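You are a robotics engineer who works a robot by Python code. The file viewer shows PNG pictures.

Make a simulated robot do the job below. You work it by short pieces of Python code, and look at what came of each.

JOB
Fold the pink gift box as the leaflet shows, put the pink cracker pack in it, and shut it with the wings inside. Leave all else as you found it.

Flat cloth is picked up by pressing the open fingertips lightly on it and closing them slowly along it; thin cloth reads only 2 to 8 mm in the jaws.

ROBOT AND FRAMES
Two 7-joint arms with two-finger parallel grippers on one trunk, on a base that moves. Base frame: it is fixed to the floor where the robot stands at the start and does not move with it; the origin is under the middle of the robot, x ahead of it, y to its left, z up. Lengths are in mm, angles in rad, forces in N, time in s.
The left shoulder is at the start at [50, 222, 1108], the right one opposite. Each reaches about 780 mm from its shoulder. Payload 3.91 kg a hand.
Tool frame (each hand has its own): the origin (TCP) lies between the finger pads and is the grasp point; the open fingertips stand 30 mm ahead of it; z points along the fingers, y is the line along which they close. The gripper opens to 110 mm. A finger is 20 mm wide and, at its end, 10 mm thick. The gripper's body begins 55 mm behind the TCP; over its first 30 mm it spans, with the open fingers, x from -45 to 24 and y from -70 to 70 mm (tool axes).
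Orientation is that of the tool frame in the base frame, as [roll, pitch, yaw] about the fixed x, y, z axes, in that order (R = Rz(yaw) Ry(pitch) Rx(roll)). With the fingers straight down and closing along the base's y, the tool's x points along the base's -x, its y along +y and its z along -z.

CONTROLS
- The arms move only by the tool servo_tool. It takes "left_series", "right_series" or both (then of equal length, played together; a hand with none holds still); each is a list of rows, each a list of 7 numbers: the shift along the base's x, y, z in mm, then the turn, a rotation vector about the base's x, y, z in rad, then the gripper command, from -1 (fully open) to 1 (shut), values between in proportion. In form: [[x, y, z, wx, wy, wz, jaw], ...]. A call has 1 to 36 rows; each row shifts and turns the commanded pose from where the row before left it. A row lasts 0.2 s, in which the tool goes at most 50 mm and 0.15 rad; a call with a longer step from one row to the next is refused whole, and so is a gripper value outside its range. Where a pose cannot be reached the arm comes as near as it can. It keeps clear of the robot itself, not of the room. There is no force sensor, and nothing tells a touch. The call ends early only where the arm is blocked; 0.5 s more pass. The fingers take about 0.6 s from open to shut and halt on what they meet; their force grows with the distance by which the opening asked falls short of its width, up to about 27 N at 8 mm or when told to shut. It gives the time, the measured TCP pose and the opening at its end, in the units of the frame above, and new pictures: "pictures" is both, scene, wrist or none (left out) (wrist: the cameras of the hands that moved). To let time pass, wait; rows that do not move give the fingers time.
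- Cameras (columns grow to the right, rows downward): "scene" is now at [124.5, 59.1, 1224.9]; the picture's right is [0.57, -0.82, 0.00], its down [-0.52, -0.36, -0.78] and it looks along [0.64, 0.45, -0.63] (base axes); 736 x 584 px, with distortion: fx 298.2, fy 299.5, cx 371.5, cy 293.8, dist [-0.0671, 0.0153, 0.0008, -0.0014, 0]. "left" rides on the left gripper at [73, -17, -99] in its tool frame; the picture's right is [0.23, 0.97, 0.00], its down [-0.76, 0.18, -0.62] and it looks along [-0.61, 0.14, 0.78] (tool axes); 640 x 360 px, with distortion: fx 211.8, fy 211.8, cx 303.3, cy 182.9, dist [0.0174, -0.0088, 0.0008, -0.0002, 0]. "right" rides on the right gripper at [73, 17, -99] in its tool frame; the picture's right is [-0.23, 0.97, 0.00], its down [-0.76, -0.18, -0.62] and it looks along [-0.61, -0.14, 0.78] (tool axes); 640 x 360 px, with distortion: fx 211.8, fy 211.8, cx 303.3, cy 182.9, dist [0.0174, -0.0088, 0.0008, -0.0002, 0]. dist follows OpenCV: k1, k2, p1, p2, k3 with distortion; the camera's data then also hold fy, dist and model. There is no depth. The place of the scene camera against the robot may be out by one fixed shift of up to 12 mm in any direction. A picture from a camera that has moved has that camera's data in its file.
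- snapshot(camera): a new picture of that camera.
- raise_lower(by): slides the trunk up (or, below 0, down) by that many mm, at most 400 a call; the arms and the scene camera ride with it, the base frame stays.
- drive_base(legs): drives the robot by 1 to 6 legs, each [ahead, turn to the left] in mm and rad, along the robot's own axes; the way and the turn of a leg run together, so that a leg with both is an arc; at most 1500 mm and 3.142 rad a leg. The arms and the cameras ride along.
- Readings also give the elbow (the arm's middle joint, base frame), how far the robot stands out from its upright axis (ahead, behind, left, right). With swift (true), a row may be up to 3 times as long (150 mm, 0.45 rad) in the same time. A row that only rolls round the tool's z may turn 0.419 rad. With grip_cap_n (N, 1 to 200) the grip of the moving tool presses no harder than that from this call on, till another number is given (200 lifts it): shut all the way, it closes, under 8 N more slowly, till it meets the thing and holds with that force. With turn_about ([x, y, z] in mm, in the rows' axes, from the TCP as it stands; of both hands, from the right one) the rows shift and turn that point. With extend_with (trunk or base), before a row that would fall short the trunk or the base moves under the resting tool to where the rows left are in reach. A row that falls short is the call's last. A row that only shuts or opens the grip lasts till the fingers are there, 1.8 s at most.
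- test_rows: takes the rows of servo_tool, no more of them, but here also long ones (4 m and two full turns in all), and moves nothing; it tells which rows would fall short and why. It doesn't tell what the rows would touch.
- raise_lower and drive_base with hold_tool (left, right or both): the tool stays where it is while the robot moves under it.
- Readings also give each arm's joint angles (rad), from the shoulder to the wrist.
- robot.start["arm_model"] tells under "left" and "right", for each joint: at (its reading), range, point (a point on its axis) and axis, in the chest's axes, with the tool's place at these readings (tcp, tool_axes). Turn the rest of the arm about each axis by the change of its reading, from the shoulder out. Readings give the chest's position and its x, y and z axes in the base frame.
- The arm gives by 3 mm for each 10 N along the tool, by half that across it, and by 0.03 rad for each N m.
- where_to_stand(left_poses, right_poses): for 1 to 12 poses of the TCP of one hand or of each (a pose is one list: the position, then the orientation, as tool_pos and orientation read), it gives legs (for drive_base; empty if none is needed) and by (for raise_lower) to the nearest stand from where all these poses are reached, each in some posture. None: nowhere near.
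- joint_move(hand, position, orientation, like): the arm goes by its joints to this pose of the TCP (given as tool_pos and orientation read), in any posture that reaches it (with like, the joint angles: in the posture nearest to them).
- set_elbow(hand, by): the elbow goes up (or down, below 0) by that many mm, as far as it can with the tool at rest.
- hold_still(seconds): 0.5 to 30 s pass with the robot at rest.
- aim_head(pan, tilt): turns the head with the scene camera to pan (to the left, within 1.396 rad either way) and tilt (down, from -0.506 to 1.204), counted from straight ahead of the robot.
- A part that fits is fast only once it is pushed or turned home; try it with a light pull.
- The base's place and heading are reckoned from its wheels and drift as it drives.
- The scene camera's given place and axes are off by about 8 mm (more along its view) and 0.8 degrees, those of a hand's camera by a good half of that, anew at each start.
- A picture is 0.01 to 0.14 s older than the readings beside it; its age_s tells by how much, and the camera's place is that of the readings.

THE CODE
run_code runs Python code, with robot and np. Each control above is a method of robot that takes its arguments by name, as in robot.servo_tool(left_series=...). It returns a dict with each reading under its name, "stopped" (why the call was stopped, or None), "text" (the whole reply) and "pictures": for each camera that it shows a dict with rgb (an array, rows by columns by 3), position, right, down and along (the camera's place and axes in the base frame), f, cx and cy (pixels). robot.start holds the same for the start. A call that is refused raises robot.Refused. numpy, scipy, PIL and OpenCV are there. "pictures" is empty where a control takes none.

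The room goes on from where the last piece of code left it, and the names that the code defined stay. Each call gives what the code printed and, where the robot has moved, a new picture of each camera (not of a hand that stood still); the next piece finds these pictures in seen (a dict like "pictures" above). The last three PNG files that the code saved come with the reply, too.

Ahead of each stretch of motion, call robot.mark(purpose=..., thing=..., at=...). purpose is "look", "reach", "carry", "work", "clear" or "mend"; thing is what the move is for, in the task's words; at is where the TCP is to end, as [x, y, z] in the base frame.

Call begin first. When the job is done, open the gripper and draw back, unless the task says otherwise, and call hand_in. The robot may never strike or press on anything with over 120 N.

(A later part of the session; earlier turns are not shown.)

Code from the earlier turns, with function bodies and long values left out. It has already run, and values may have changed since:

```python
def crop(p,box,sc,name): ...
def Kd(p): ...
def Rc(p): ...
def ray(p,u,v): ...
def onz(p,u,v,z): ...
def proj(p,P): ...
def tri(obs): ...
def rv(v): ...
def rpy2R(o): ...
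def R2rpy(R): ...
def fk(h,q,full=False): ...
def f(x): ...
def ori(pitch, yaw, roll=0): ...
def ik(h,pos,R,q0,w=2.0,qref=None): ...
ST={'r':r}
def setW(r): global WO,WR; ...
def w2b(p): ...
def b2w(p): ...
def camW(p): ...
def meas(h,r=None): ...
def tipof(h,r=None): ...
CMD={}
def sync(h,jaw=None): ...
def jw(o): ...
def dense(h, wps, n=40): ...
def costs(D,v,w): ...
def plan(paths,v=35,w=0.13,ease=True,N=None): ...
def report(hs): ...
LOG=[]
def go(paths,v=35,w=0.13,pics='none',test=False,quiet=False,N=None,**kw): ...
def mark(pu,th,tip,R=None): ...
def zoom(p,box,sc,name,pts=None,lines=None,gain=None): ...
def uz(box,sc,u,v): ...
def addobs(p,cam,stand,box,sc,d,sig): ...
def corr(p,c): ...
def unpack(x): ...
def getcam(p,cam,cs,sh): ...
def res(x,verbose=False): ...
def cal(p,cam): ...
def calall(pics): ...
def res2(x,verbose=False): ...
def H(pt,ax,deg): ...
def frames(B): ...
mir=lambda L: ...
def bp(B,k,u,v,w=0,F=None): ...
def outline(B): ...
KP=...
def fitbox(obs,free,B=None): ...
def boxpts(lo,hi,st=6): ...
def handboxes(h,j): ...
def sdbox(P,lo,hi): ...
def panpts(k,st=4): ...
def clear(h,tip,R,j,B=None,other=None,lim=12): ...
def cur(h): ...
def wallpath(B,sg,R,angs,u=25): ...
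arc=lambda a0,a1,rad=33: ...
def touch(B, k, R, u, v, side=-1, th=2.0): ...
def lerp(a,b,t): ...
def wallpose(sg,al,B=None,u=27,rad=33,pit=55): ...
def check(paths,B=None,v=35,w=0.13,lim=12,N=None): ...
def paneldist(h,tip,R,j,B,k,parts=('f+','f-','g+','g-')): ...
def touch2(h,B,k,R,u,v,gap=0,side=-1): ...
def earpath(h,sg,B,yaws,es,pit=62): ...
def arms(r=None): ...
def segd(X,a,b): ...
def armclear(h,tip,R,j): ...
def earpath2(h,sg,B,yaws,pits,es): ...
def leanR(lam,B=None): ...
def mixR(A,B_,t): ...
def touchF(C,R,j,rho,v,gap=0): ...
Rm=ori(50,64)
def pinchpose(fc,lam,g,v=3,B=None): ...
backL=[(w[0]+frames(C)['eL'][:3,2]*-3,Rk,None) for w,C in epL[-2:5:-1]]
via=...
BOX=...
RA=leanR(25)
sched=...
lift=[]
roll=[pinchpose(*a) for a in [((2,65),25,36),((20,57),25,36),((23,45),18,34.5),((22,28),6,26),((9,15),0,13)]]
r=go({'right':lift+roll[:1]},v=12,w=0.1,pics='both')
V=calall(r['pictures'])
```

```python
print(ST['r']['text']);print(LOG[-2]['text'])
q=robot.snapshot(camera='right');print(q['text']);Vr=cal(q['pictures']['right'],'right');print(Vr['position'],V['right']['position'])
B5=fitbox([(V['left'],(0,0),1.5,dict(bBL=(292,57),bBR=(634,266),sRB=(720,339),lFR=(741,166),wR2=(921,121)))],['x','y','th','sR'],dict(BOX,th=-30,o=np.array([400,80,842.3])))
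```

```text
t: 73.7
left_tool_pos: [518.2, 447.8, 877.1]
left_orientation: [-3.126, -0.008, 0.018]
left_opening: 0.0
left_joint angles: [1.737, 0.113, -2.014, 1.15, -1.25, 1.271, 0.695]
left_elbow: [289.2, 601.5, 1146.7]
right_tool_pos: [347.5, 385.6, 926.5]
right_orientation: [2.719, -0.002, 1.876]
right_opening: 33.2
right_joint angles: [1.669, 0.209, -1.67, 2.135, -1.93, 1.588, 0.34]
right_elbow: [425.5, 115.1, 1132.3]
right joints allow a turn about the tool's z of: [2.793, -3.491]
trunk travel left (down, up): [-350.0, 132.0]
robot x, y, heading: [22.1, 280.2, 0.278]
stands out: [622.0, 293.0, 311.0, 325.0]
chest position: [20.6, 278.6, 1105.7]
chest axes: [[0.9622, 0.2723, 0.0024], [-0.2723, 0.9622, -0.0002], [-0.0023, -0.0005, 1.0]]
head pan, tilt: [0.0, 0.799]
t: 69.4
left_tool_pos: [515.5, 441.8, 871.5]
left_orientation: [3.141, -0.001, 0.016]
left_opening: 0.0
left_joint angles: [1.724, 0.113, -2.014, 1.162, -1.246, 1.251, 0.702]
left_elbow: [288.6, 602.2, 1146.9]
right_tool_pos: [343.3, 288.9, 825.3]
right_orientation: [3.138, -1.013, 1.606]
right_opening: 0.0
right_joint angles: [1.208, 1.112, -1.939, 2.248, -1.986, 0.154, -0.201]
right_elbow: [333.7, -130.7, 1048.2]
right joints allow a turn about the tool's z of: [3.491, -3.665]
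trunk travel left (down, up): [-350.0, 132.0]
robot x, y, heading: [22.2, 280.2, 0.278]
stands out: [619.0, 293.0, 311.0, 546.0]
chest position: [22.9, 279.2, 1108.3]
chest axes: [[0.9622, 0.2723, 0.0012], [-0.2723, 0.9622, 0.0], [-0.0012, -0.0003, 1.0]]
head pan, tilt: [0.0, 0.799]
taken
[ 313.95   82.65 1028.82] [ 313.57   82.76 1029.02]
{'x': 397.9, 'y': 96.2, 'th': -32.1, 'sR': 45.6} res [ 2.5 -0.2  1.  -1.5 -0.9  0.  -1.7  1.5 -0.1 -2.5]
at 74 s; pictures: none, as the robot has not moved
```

```python
zoom(Vr,(260,0,500,210),5.5,'a.png',gain=(0,200));zoom(V['scene'],(225,235,345,355),8,'b.png',gain=(0,220))
print(tipof('left'),tipof('right'))
```

```text
[523.11  26.21 847.1 ] [353.86  12.94 899.14]
at 74 s; pictures: a.png, b.png
```

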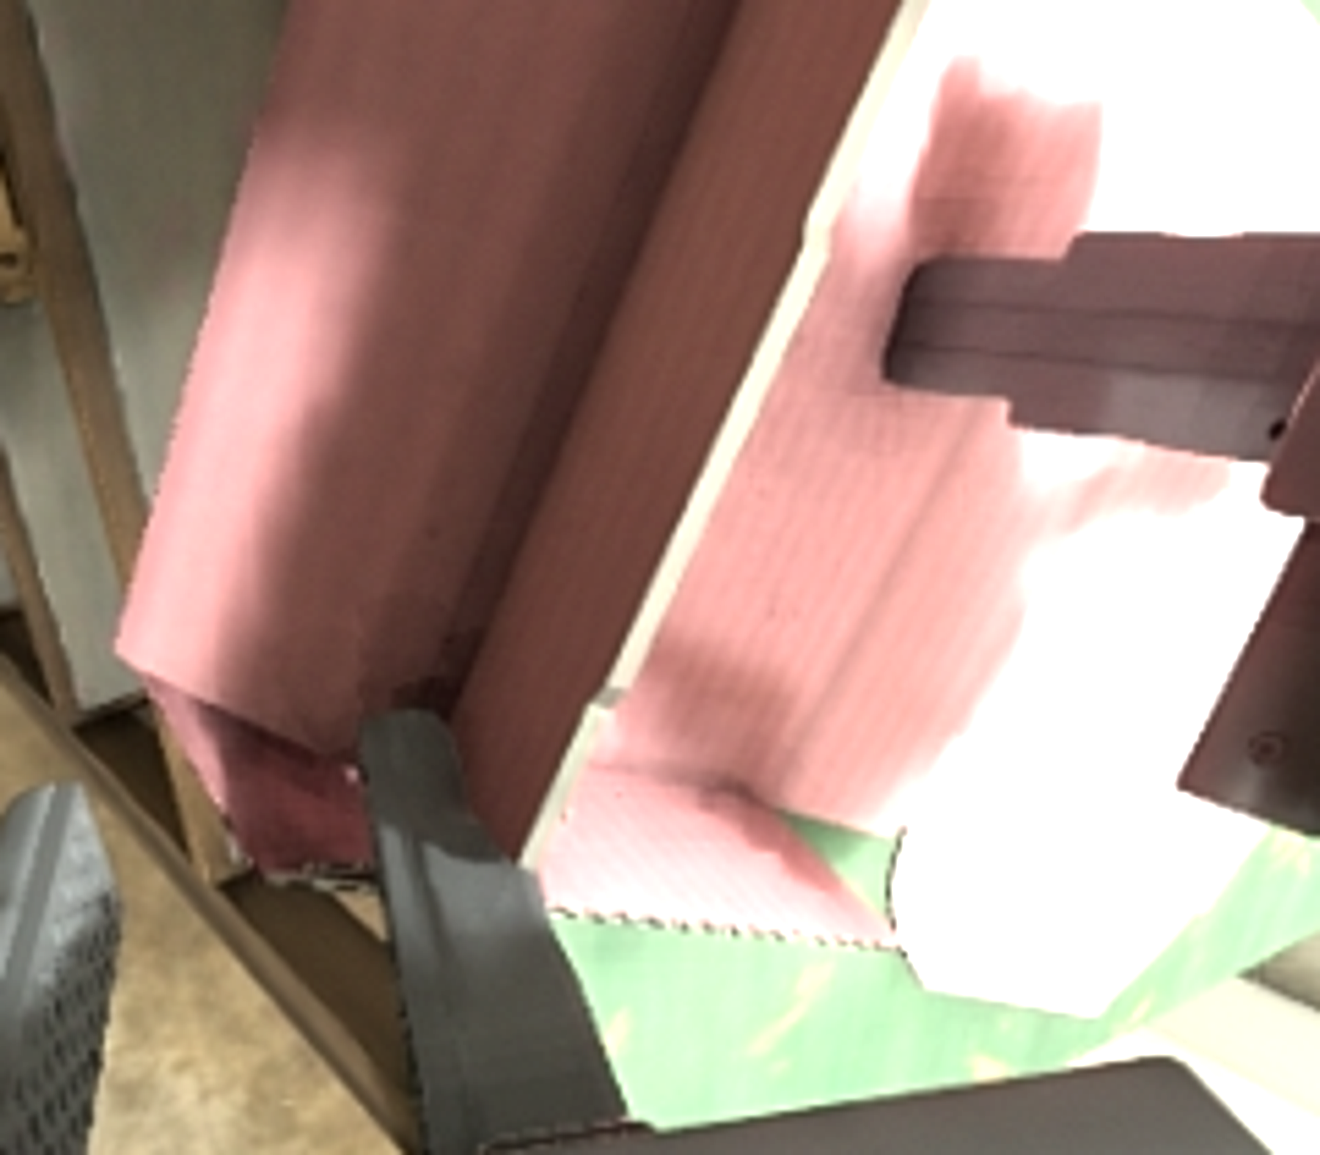

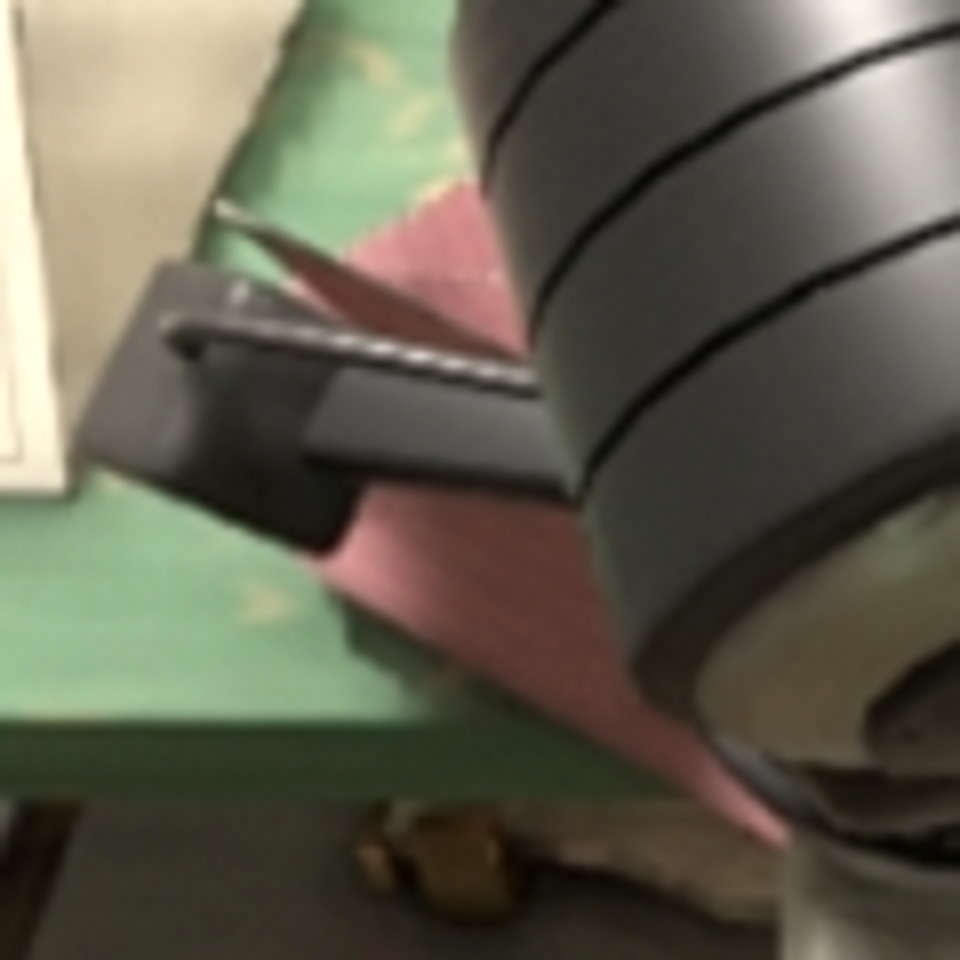

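```python
KP.update({'tRo':('t2',-101,-64.4),'tRi':('t2',-101,-28),'tLo':('t2',-101,64.4),'tLi':('t2',-101,28),'fTR':('f',-49.5,-84.3),'fTL':('f',-49.5,84.3)})
ob=[(V['left'],(0,0),1.5,dict(bBL=(292,57),bBR=(634,266),sRB=(720,339),lFR=(741,166),wR2=(921,121))),
(Vr,(260,0),5.5,dict(cR=(120,652),fR=(530,868),tRo=(605,703),tRi=(818,235),sRB=(895,945),bBR=(760,790),lFR=(903,830),wR2=(925,990),wR=(1100,1018),sRF=(245,872),fTR=(350,762))),
(V['scene'],(225,235),8,dict(fL=(216,205),cL=(320,572)))]
B5=fitbox(ob,['x','y','z','th','rx','ry','sR','f','t1','t2','b'],dict(B5,f=110,t1=0,t2=0))
zoom(Vr,(200,0,520,230),4,'a.png',lines=outline(B5))
print(clear('right',tipof('right'),meas('right')[1],jw(33),B5))
```

```text
{'x': 399.1, 'y': 96.4, 'z': 863.9, 'th': -32.4, 'rx': 0.2, 'ry': 6.9, 'sR': 71.5, 'f': 102.7, 't1': 133.5, 't2': -162.9, 'b': 7.3} res [ 1.1 -0.3  0.4 -0.5 -0.  -0.5 -1.9  2.9  0.1 -0.5 -0.5  0.2 -0.3 -1.6 -0.4  1.5  0.7 -0.6  0.9  1.   0.4  2.2  0.8 -0.3  0.7 -1.   0.3 -0.7 -1.2
 -0.4 -0.1  2.6  3.4 -0.2 -2.4 -2.2]
{'f+:f': -2.0, 'f+:t1': -3.6, 'f+:t2': -4.1, 'g+:t2': -2.6, 'f+:sR': 5.0, 'f-:sR': 11.6, 'f+:eR': 6.6, 'f-:eR': 11.3}
at 74 s; pictures: a.png
```

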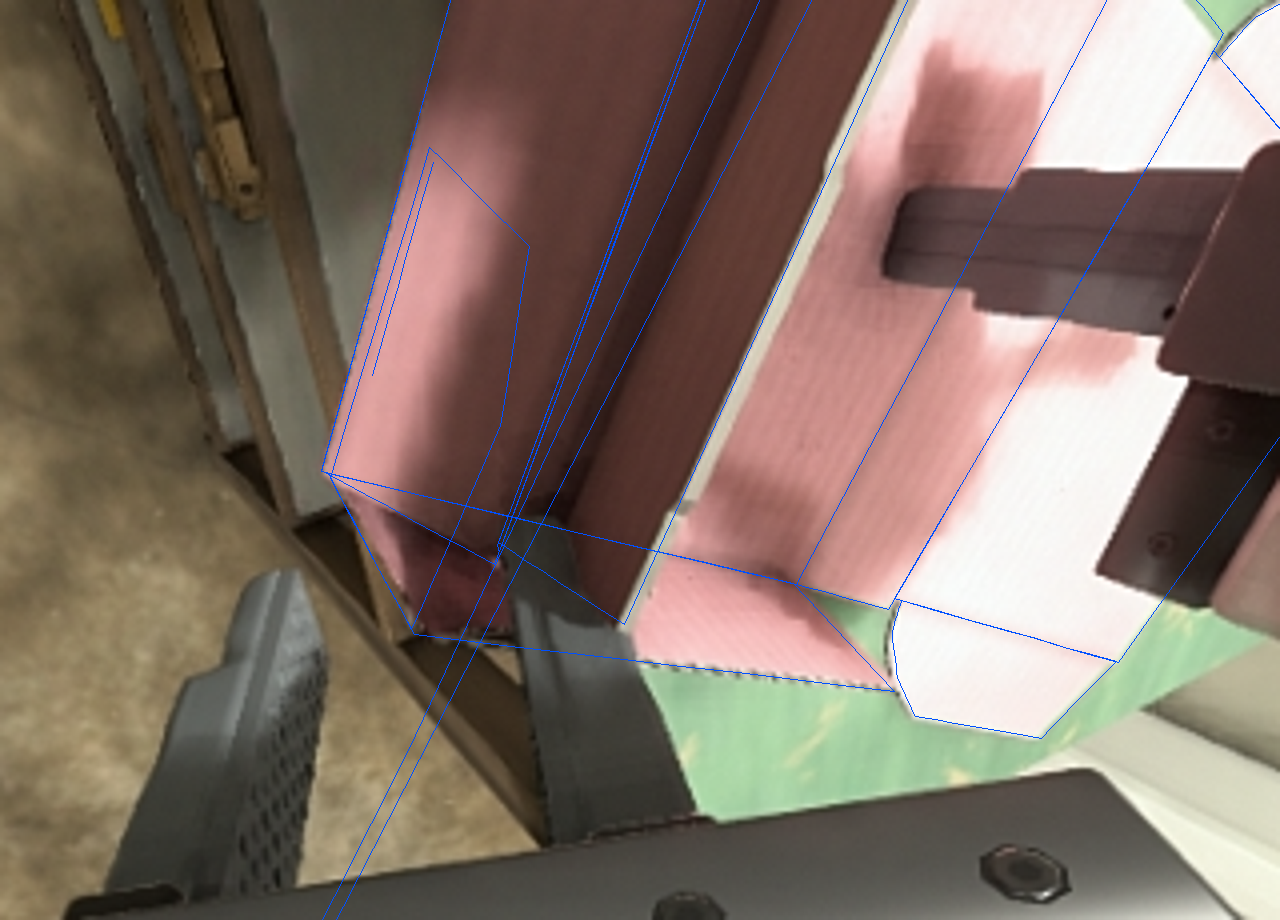

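```python
t=cur('right')[1]
mark('mend','front wall of the pink gift box',t+[-42,0,-4],CMD['right'][1])
r=go({'right':[(t+[-42,0,-4],None,None)]},v=9,pics='both');V=calall(r['pictures']);V['left']=cal(robot.snapshot(camera='left')['pictures']['left'],'left');report(['left'])
zoom(V['right'],(200,0,520,230),4,'a.png',gain=(0,220));zoom(V['left'],(0,0,640,360),1.5,'c.png')
```

```text
right tip [319.16  14.31 896.45] err [-0.33  1.34  0.72] rot [ 0.18 -0.18  0.22] open 35.7 q [1.665, 0.154, -1.672, 2.229, -1.941, 1.648, 0.48]
t 75.5 stopped None
left tip [520.06  22.37 840.8 ] err [2.62 0.62 7.  ] rot [ 0.18 -0.34  0.15] open 0.0 q [1.73, 0.113, -2.012, 1.157, -1.248, 1.255, 0.702]
t 75.5 stopped None
at 76 s; pictures: scene, right, left, a.png, c.png
```

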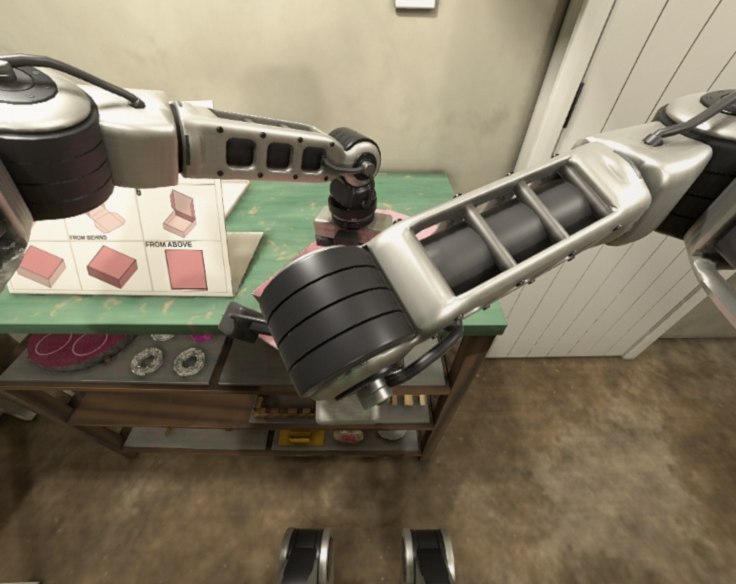

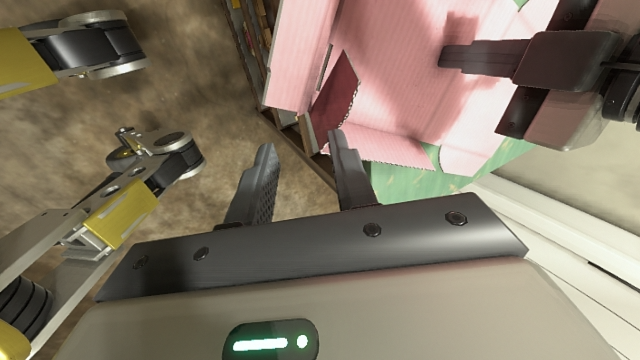

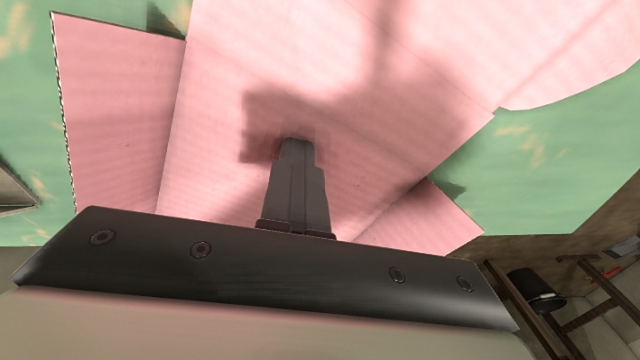

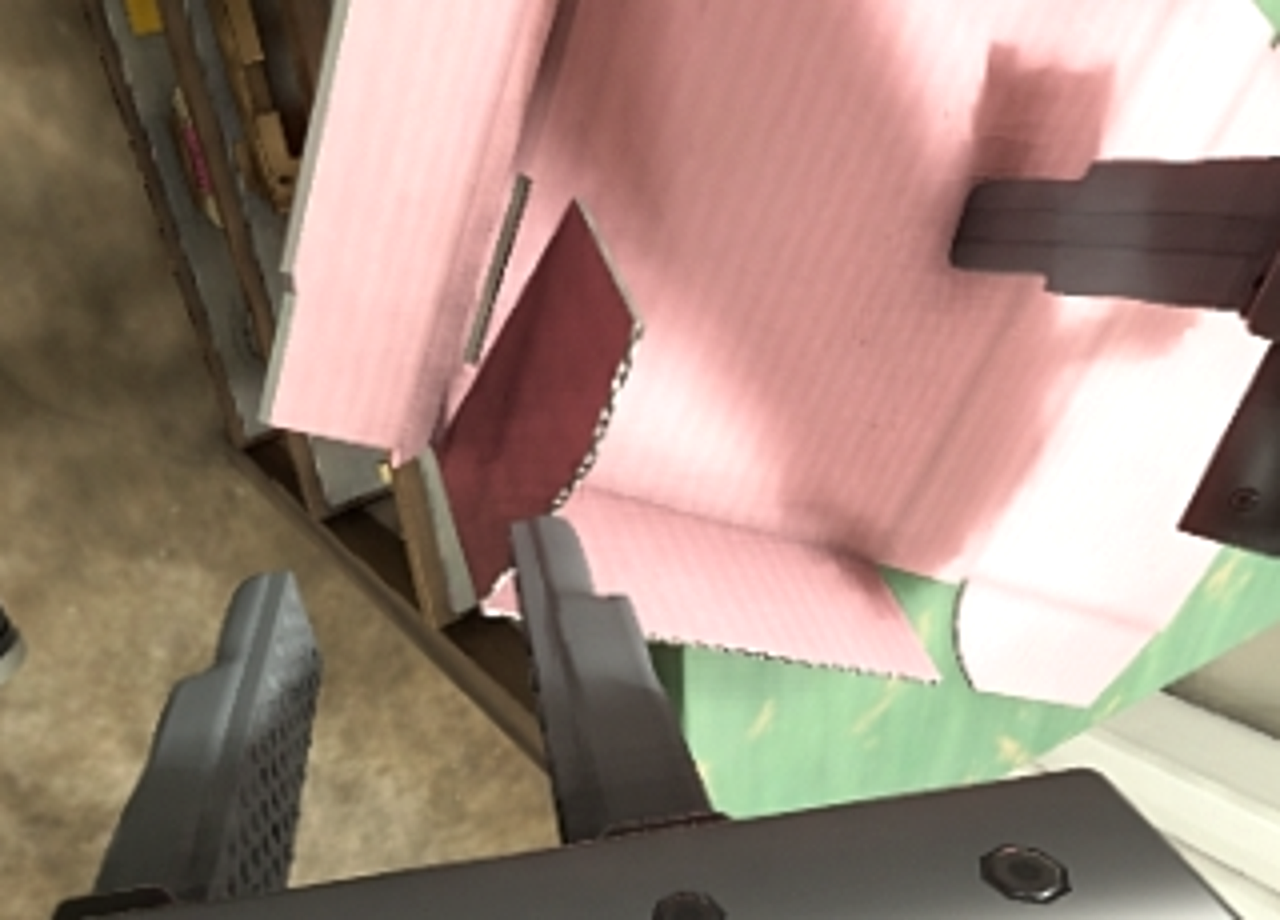

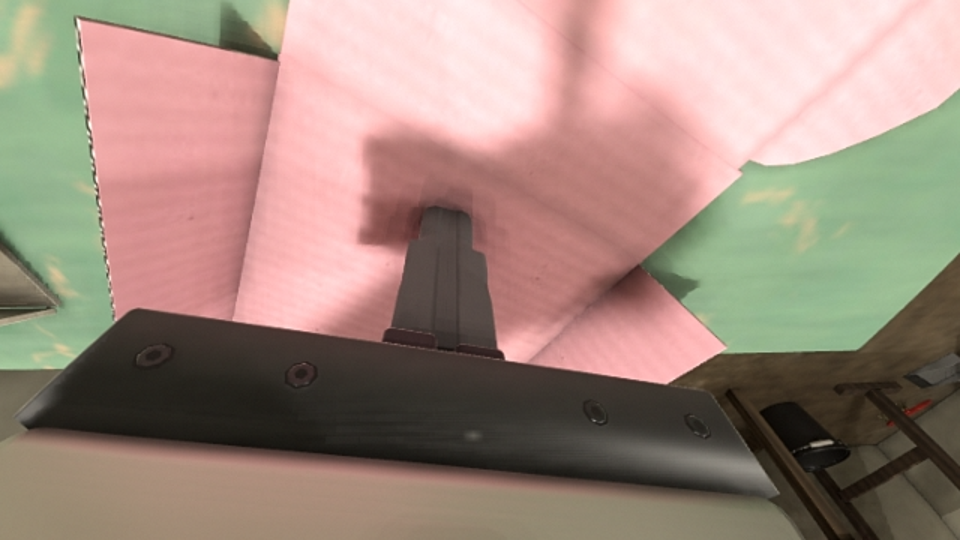

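```python
ob=[(V['left'],(0,0),1.5,dict(bBL=(279,62),bBR=(641,266),sRB=(725,346),lFR=(750,160),wR2=(936,109),sLB=(78,17))),
(V['right'],(200,0),4,dict(cR=(432,452),fR=(266,424),tRo=(284,274),sRB=(940,682),bBR=(877,565),lFR=(966,580),wR2=(970,690),wR=(1088,707),sRF=(483,610),fTR=(393,465),eRi=(576,198),eRo=(641,325),slRL=(523,178),slRR=(470,362)))]
B6=dict(B5,rx=0,ry=0,b=0,f=55,t1=-5,t2=-5,sR=60,eR=95,sL=55);B6['o']=np.array([399,96,842.3])
B6=fitbox(ob,['x','y','th','sR','sL','eR','f','t1'],B6)
zoom(V['right'],(200,0,520,230),4,'a.png',lines=outline(B6))
```

```text
{'x': 395.6, 'y': 90.1, 'th': -31.1, 'sR': 60.2, 'sL': 60.8, 'eR': 86.5, 'f': 55.3, 't1': -6.4} res [ 0.  -1.2 -2.6 -0.9 -2.2  0.6 -5.3  3.3 -4.2 -0.3  0.5 -0.6  0.4 -0.2 -0.8 -0.1  0.3  6.   1.   0.3 -1.   0.2  0.3  0.2  1.5  0.1  0.1  0.2  0.7
 -0.7  0.2 -0.5 -0.1  1.7 -0.4  0.3  2.3  0.7  1.6  0.5]
at 76 s; pictures: a.png
```

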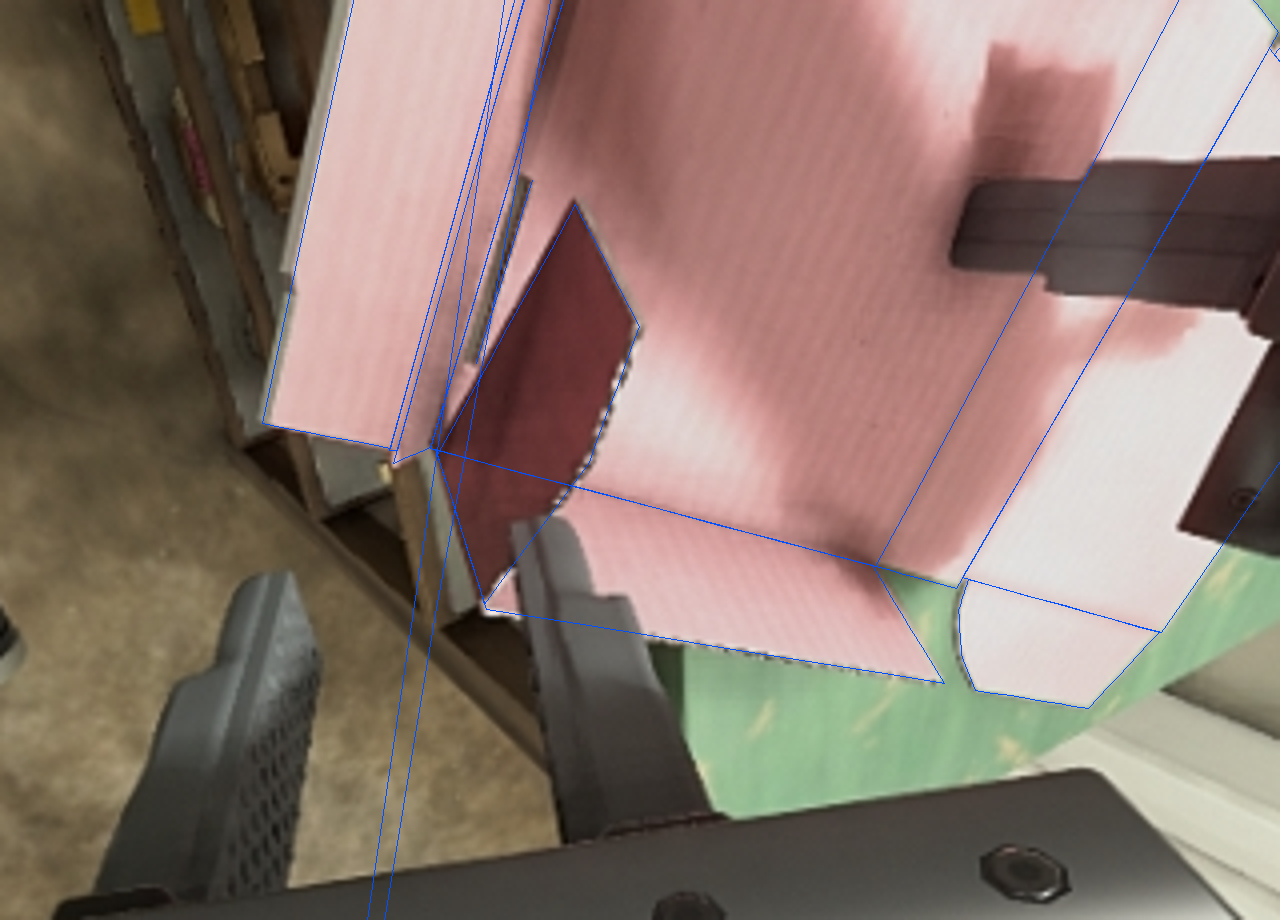

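```python
BOX=dict(B6,eL=86,t1=-6,t2=-5)
def oriB(pitch,dyaw=0,B=None): return ori(pitch,(B or BOX)['th']+dyaw)
Rp=oriB(99);g0=bp(BOX,'base',120,-93,7);g1=bp(BOX,'base',120,-85.5,7)
tR=cur('right')[1]
pR=[(tR+[8,-35,18],mixR(CMD['right'][1],Rp,0.15),jw(45)),(np.array([400,-70,925.]),mixR(CMD['right'][1],Rp,0.6),jw(62)),(g0+[-4,-6,62],Rp,jw(62)),(g0,Rp,jw(62))]
tL=np.array([519,22,841.])
pL=[(tL+[0,2,30],None,None),(np.array([490,80,925.]),ori(88,-30),None),(np.array([420,165,955.]),ori(84,-65),jw(20)),(np.array([390,185,960.]),ori(82,-80),jw(40))]
sync('left');CMD['left'][0]=CMD['left'][0]-[1.5,0.3,4]
check({'left':pL,'right':pR},BOX,v=30,lim=9);go({'left':pL,'right':pR},v=30,test=True)
```

```text
1 left [519.  23. 845.] {'f+:table': 3.7, 'f-:table': 3.8, 'f+:base': 2.4, 'f-:base': 2.5}
6 left [500.  60. 906.] {'body:hand': 32.1, 'body2:hand': 18.5, 'wrist:hand': 24.8}
6 right [353. -39. 918.] {'cam:hand': 18.3}
7 left [495.  71. 916.] {'body:hand': 11.3, 'body2:hand': 5.2, 'wrist:hand': 23.1}
7 right [362. -45. 919.] {'cam:hand': 5.5}
8 left [489.  81. 925.] {'body:hand': 2.6, 'body2:hand': 9.4, 'wrist:hand': 26.2}
8 right [371. -51. 921.] {'cam:hand': 1.9}
9 left [481.  91. 929.] {'body:hand': 8.3, 'body2:hand': 15.5, 'wrist:hand': 32.4}
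9 right [380. -57. 922.] {'cam:hand': 8.2}
10 left [473. 101. 932.] {'body2:hand': 30.4, 'wrist:hand': 37.6}
10 right [389. -63. 923.] {'cam:hand': 30.4}
21 right [450. -51. 849.] {'f+:table': 6.7, 'f-:table': 6.7, 'f-:base': 5.5}
21 every row is in reach
at 76 s; pictures: scene
```

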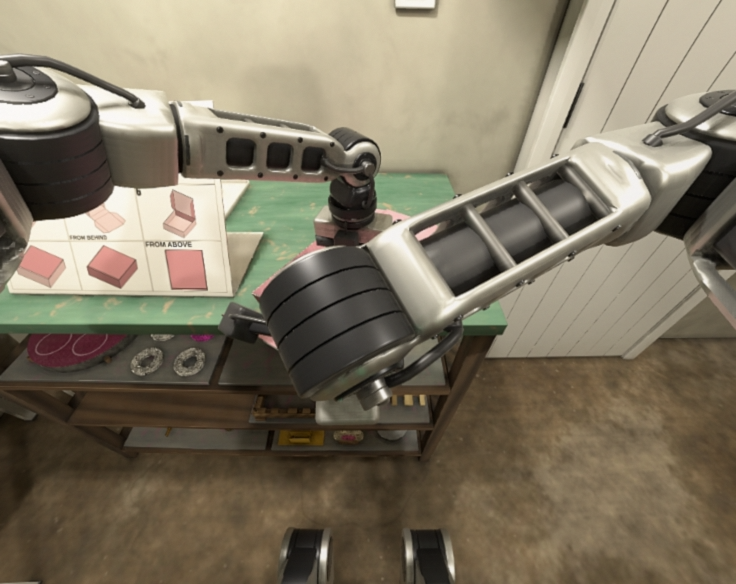

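```python
R0_=CMD['right'][1]
pR1=[(tR+[0,-45,14],R0_,jw(40)),(np.array([360,-115,920.]),mixR(R0_,Rp,0.4),jw(55))]
pR2=[(np.array([415,-95,922.]),mixR(R0_,Rp,0.78),jw(62)),(g0+[-2,-4,58],Rp,jw(62)),(g0+[0,0,1],Rp,jw(62))]
pL=[(tL+[0,2,30],None,None),(np.array([500,85,925.]),ori(88,-25),None),(np.array([430,175,955.]),ori(84,-55),jw(20)),(np.array([395,195,960.]),ori(82,-72),jw(40))]
check({'left':pL,'right':pR1},BOX,v=30,lim=9)
mark('mend','right side wall of the pink gift box (a firmer hold)',g0,Rp)
go({'left':pL,'right':pR1},v=30)
check({'right':pR2},BOX,v=24,lim=9);go({'right':pR2},v=24,test=True)
```

```text
1 left [519.  23. 851.] {'f+:base': 8.5, 'f-:base': 8.5}
left tip [393.7  194.91 959.05] err [-1.18 -0.39 -0.91] rot [ 0.57  0.22 -0.04] open 39.6 q [2.033, 0.974, -1.88, 2.035, -1.274, 1.403, -0.246]
right tip [ 361.33 -115.26  920.5 ] err [ 1.49 -0.23  0.53] rot [-0.04  0.3  -0.07] open 54.9 q [1.642, 0.597, -1.541, 2.196, -1.676, 1.724, 0.855]
t 78.6 stopped None
14 right [450. -51. 850.] {'f+:table': 7.7, 'f-:table': 7.7, 'f-:base': 6.5}
14 every row is in reach
at 79 s; pictures: scene, right, left
```

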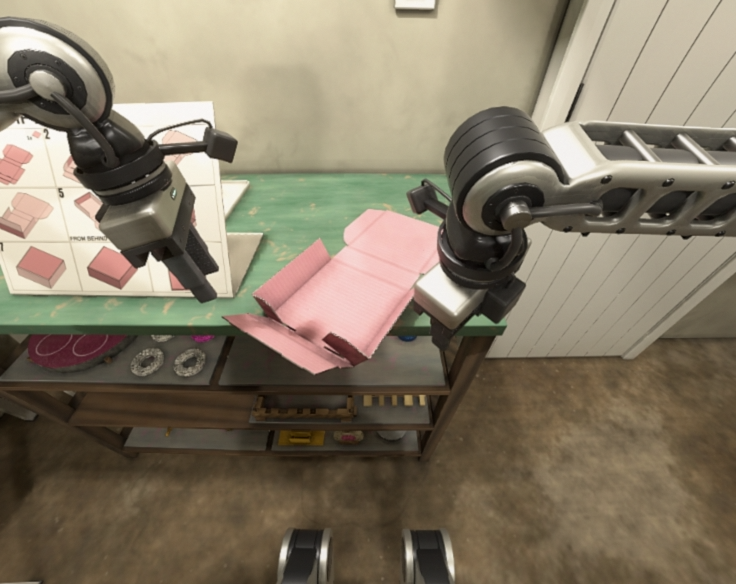

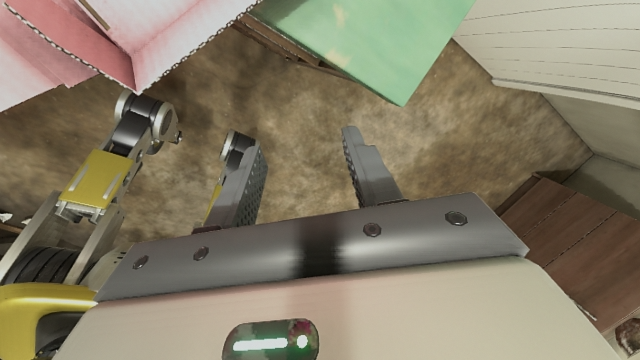

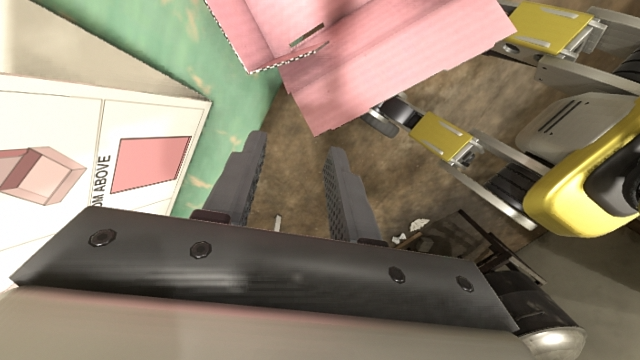

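```python
V=calall(seen)
zoom(V['scene'],(210,195,450,385),5,'a.png',lines=outline(BOX));zoom(V['left'],(180,0,540,160),3.5,'b.png',lines=outline(BOX))
```

```text
at 79 s; pictures: a.png, b.png
```

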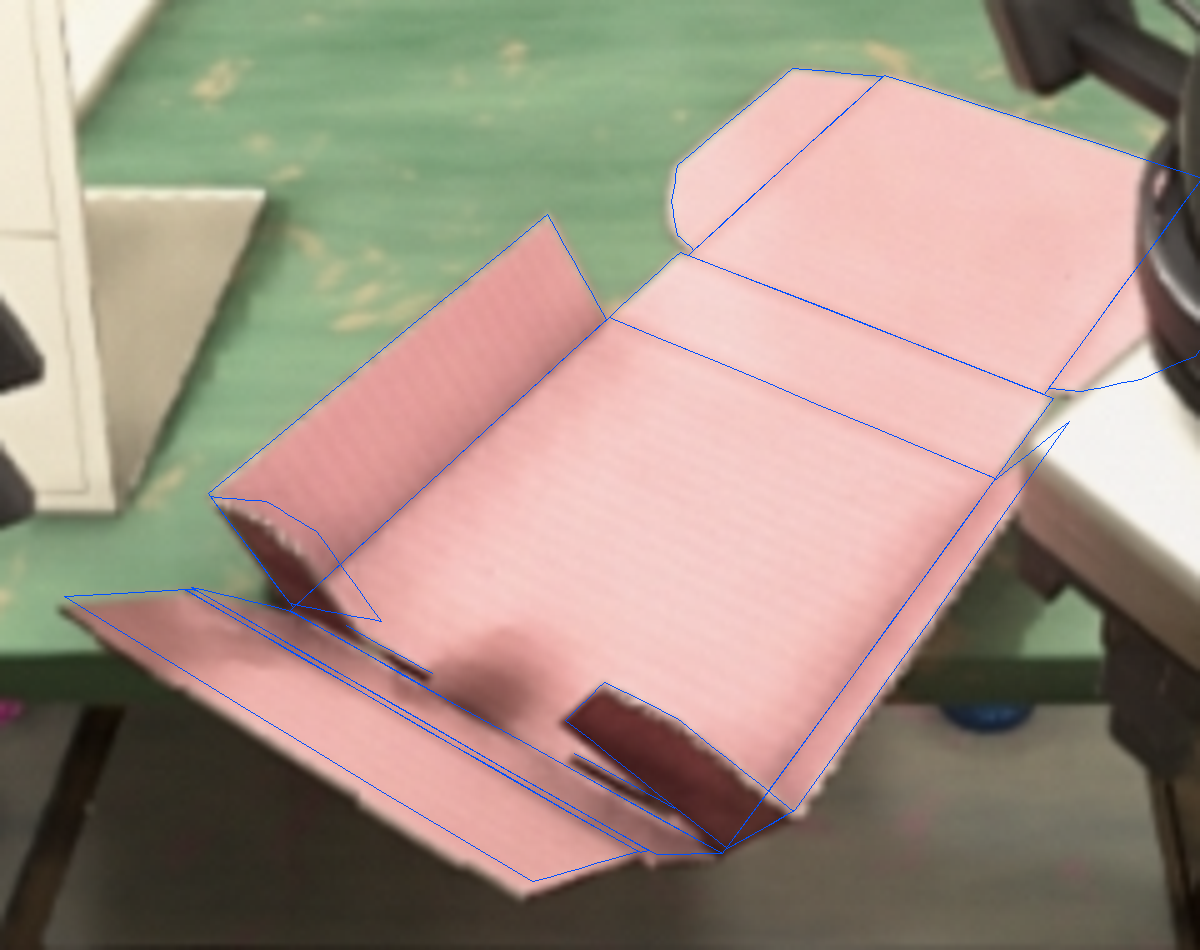

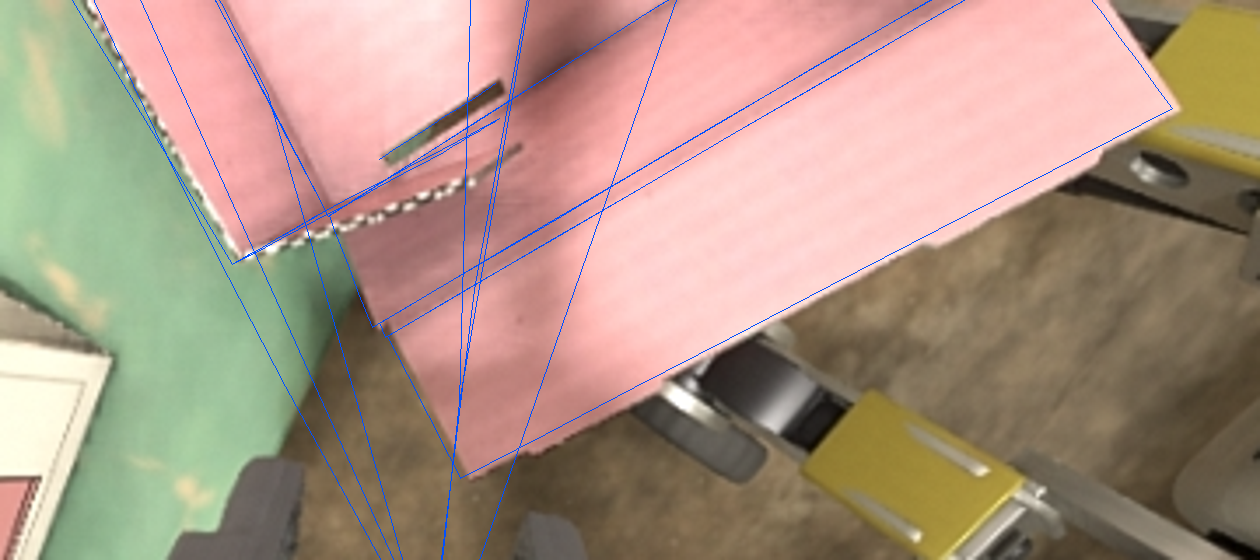

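```python
BOX.update(eL=78,f=54,t1=-8,t2=-6)
g0=bp(BOX,'base',120,-101,8);g1=bp(BOX,'base',120,-85.5,8)
pR2=[(np.array([412,-98,922.]),mixR(R0_,Rp,0.78),jw(50)),(g0+[-2,-3,56],Rp,jw(46)),(g0,Rp,jw(46))]
mark('reach','right side wall of the pink gift box',g1,Rp)
go({'right':pR2},v=22)
r=go({'right':[(bp(BOX,'base',120,-87.5,8),None,jw(12)),(g1,None,1)]},v=4)
r=robot.servo_tool(right_series=[[0,0,0,0,0,0,1]],pictures='both');ST['r']=r;report(['right']);V=calall(r['pictures'])
zoom(V['scene'],(210,195,450,385),5,'a.png',lines=outline(dict(BOX,sR=90)))
```

```text
right tip [446.63 -58.49 850.88] err [ 0.56 -0.08  0.57] rot [-0.14  0.28 -0.  ] open 45.8 q [1.452, 0.408, -1.534, 1.513, -1.52, 1.545, 1.642]
t 82.0 stopped None
right tip [454.63 -44.95 851.48] err [0.55 0.17 1.17] rot [-0.14  0.28 -0.  ] open 1.1 q [1.456, 0.354, -1.532, 1.449, -1.518, 1.548, 1.632]
t 83.3 stopped None
right tip [454.63 -44.95 851.48] err [0.55 0.17 1.17] rot [-0.14  0.28 -0.  ] open 1.1 q [1.456, 0.354, -1.532, 1.449, -1.518, 1.548, 1.632]
t 83.6 stopped None
at 84 s; pictures: scene, right, a.png
```

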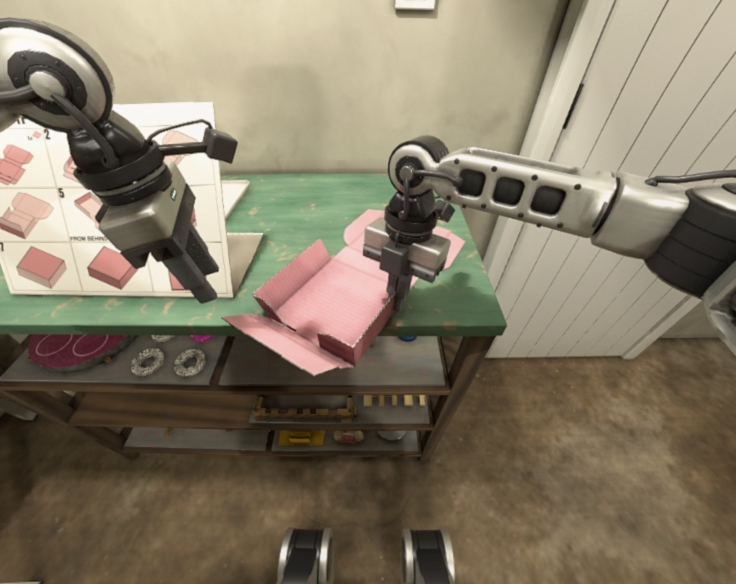

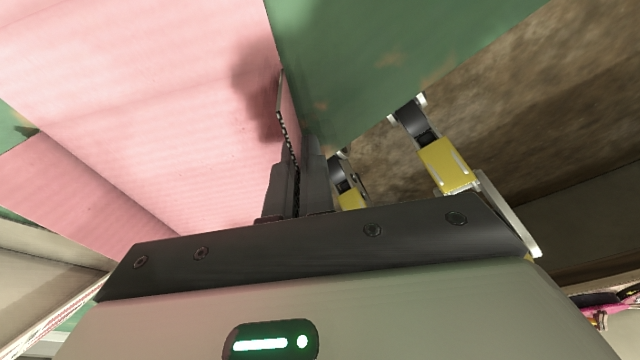

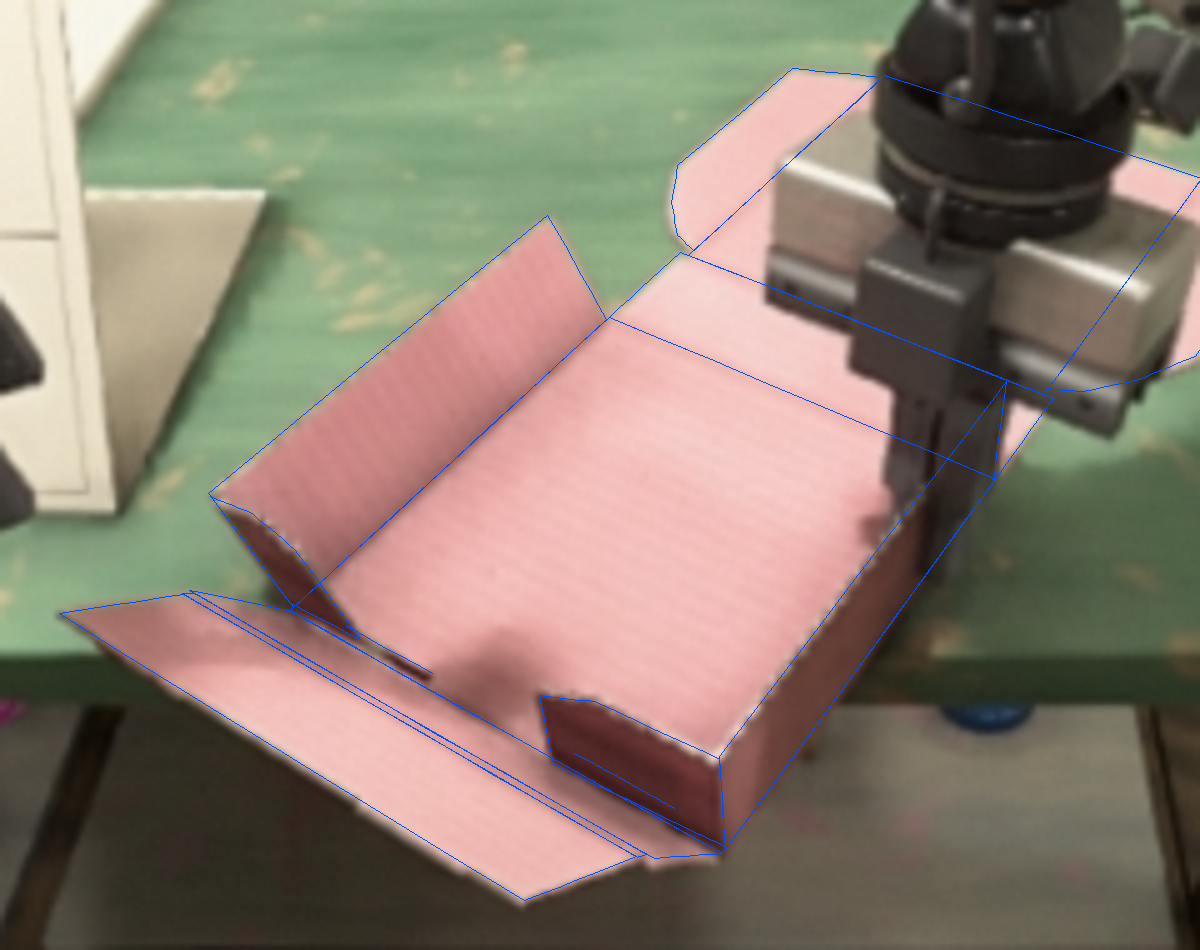

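```python
BOX['sR']=90;BOX['eR']=88
BN=dict(BOX,th=-15);BN['o']=np.array([432,-40,842.3])
def leanL(lam,B=None):
    l=np.radians(lam);z=np.array([np.sin(l),0,-np.cos(l)]);x=np.array([0,-1.,0])
    return rv([0,0,np.radians((B or BOX)['th'])])@np.array([x,np.cross(z,x),z]).T
def pinchL(fc,lam,g,v=15,B=None):
    B=B or BOX;R=leanL(lam,B);far=R[:,1]*np.sign(R[0,1])
    return (bp(B,'base',fc[0],v,fc[1])-far*g/2,R,jw(g))
RpN=oriB(99,0,BN);gN=bp(BN,'base',120,-85.5,8)
A0=pinchL((-92,42),12,44,B=BN)
pL=[(np.array([355,110,950.]),mixR(CMD['left'][1],A0[1],0.6),jw(44)),(A0[0]+[-8,12,52],A0[1],None)]
pR=[(gN,RpN,None)]
check({'left':pL,'right':pR},None,v=20,w=0.08,lim=5)
steps=[A0,pinchL((-55,56),12,44,B=BN),pinchL((-20,63),12,44,B=BN),pinchL((2,65),12,44,B=BN),pinchL((20,57),12,44,B=BN),pinchL((23,45),10,38,B=BN),pinchL((22,28),4,26,B=BN),pinchL((9,15),0,13,B=BN)]
for (p,R,j),(f_,ps) in zip(steps,[(54,-14),(66,0),(76,10),(78,50),(78,95),(79,120),(90,146),(90,172)]):
    print(p,clear('left',p,R,j,dict(BN,f=f_,t1=ps/2,t2=ps/2),('right',gN,RpN,1),6))
go({'left':pL+steps,'right':pR},v=20,w=0.08,test=True)
```

```text
[326.23   3.87 879.73] {}
[361.97  -5.71 893.73] {'g-:t2': 2.6}
[395.78 -14.77 900.73] {'f-:t2': -5.5, 'g-:t2': -7.6}
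[417.03 -20.46 902.73] {'f-:t2': -5.6, 'g-:t2': 4.5}
[434.41 -25.12 894.73] {'f-:t2': 0.1}
[440.02 -26.62 884.  ] {'body:hand': 36.8, 'f+:f': 3.7, 'f+:t1': 4.2, 'f-:t2': 2.0}
[444.61 -27.85 869.39] {'body:hand': 19.6, 'body2:hand': 33.2, 'f+:f': 1.1, 'g+:f': 3.0, 'f+:t1': 3.3, 'g+:t1': 3.4, 'f-:t2': 1.1}
[438.3  -26.16 857.3 ] {'body:hand': 17.6, 'body2:hand': 28.9, 'f+:f': 1.0, 'g+:f': 1.0, 'g+:t1': 1.9, 'g-:t1': 4.1, 'f-:t2': -1.6, 'g-:t2': 1.7}
23 every row is in reach
at 84 s; pictures: scene
```

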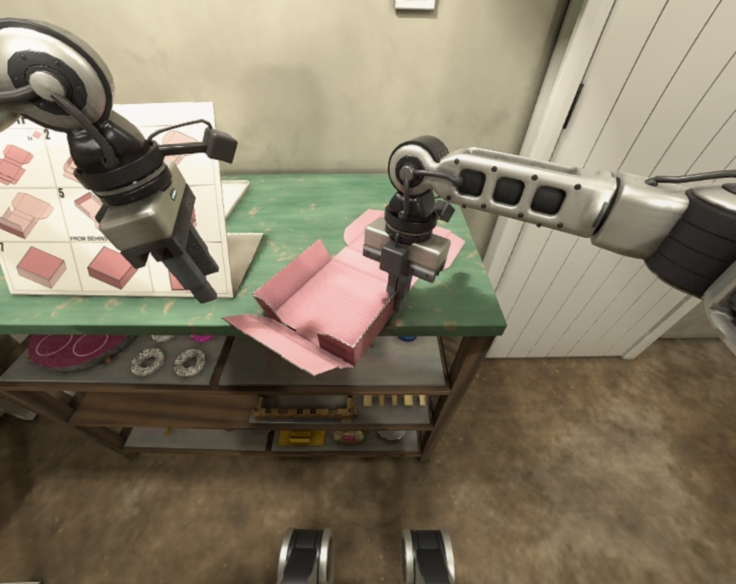

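```python
mark('carry','pink gift box',gN,RpN)
r=go({'left':pL,'right':pR},v=20,w=0.08,pics='both');V=calall(r['pictures']);BOX=BN
zoom(V['scene'],(260,185,520,395),4.5,'a.png',lines=outline(BOX))
```

```text
left tip [316.92  15.51 929.75] err [-1.33 -0.62 -1.97] rot [ 0.47 -0.02  0.2 ] open 43.7 q [2.016, 0.332, -1.806, 2.21, -1.487, 1.269, 0.016]
right tip [ 527.48 -151.69  851.58] err [1.73 1.87 1.27] rot [ 0.12  0.08 -0.27] open 1.1 q [1.477, 0.436, -1.531, 1.133, -1.517, 1.623, 0.962]
t 86.5 stopped None
at 86 s; pictures: scene, right, left, a.png
```

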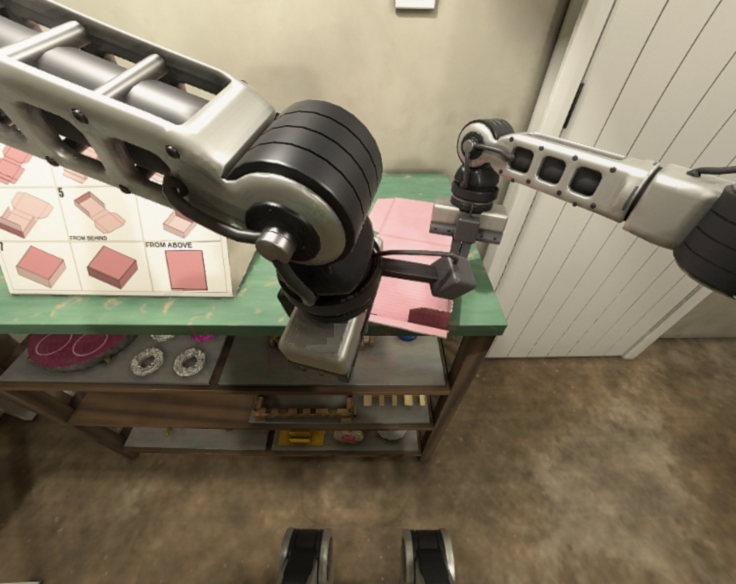

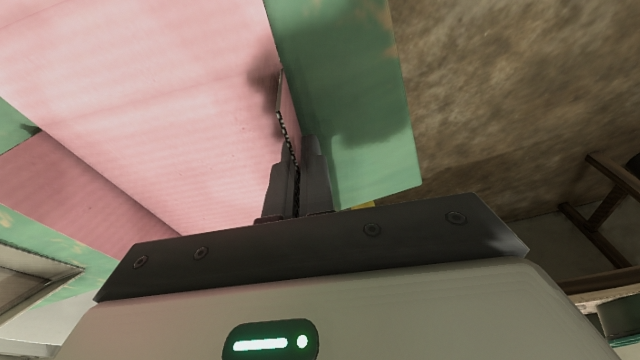

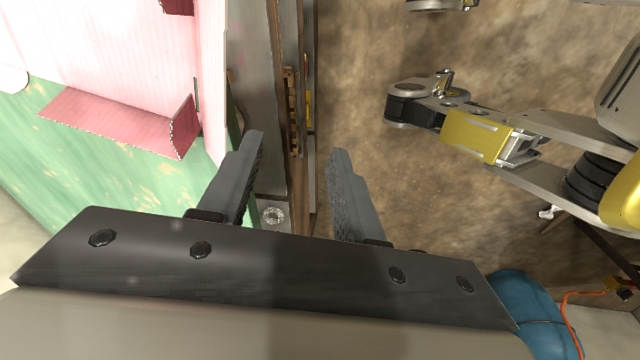

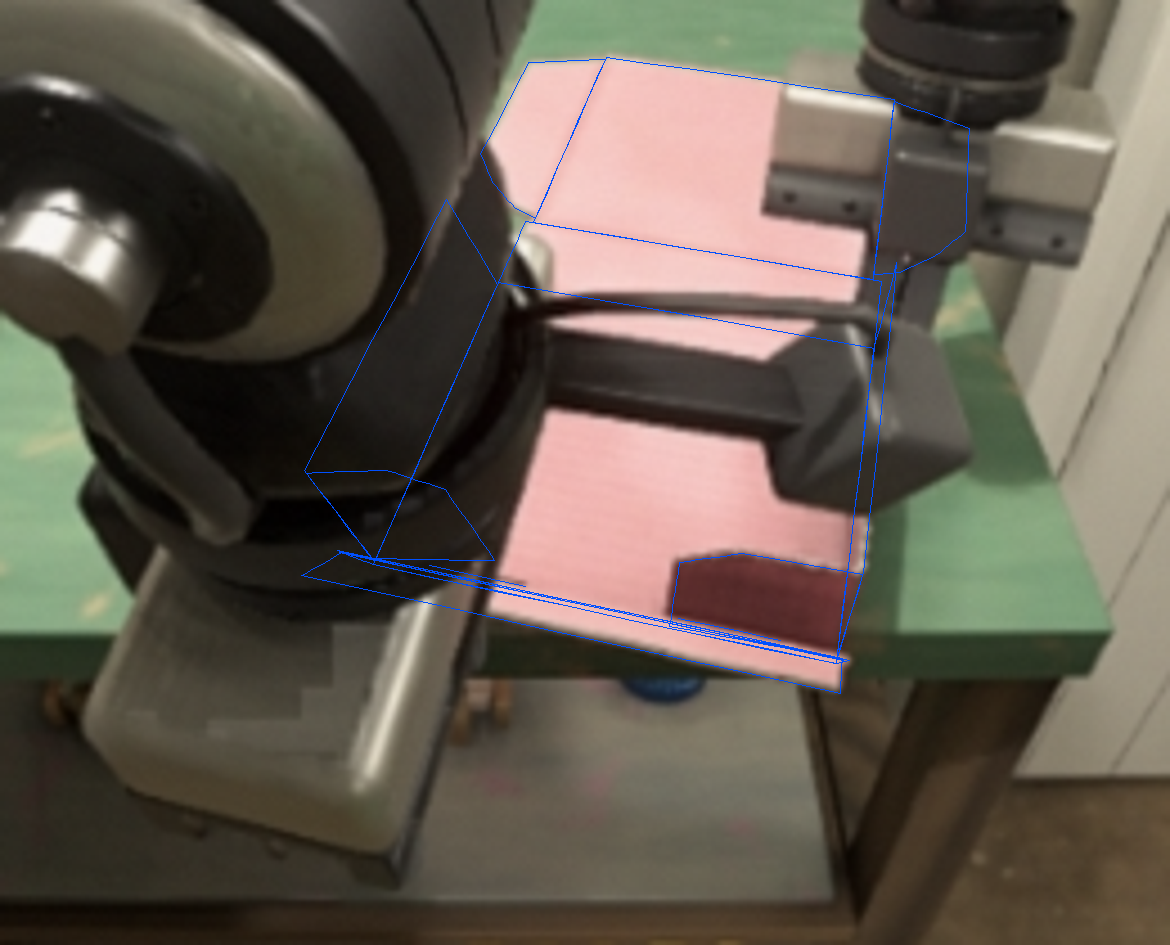

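```python
BOX['o']=BOX['o']+[1.5,1.2,0]
steps=[pinchL((-92,44),12,44),pinchL((-78,46),12,44),pinchL((-52,58),12,44),pinchL((-22,64),12,44),pinchL((0,66),12,44),pinchL((20,57),12,44),pinchL((23,45),10,38),pinchL((22,28),4,26),pinchL((9,15),0,13)]
mark('reach','front wall of the pink gift box',*steps[0][:2])
go({'left':steps[:1]},v=20)
mark('work','front wall of the pink gift box',*steps[4][:2])
r=go({'left':steps[1:5]},v=11,pics='both');V=calall(r['pictures']);report(['right'])
zoom(V['scene'],(260,185,520,395),4,'a.png');zoom(V['left'],(60,0,400,220),3.7,'b.png',lines=outline(dict(BOX,f=78,t1=22,t2=20,eL=88)))
```

```text
left tip [326.09   4.33 879.34] err [-1.61 -0.96 -2.37] rot [0.37 0.07 0.2 ] open 43.7 q [1.911, 0.258, -1.918, 2.162, -1.648, 1.194, 0.07]
t 87.6 stopped None
left tip [415.82 -19.02 903.54] err [-0.75 -0.5  -0.17] rot [0.37 0.07 0.31] open 43.6 q [1.88, 0.22, -1.869, 1.798, -1.527, 1.236, -0.269]
t 90.0 stopped None
right tip [ 526.8  -155.8   852.48] err [ 1.07 -2.3   2.17] rot [ 0.19  0.12 -0.73] open 1.1 q [1.471, 0.438, -1.532, 1.129, -1.52, 1.618, 0.965]
t 90.0 stopped None
at 90 s; pictures: scene, left, a.png, b.png
```

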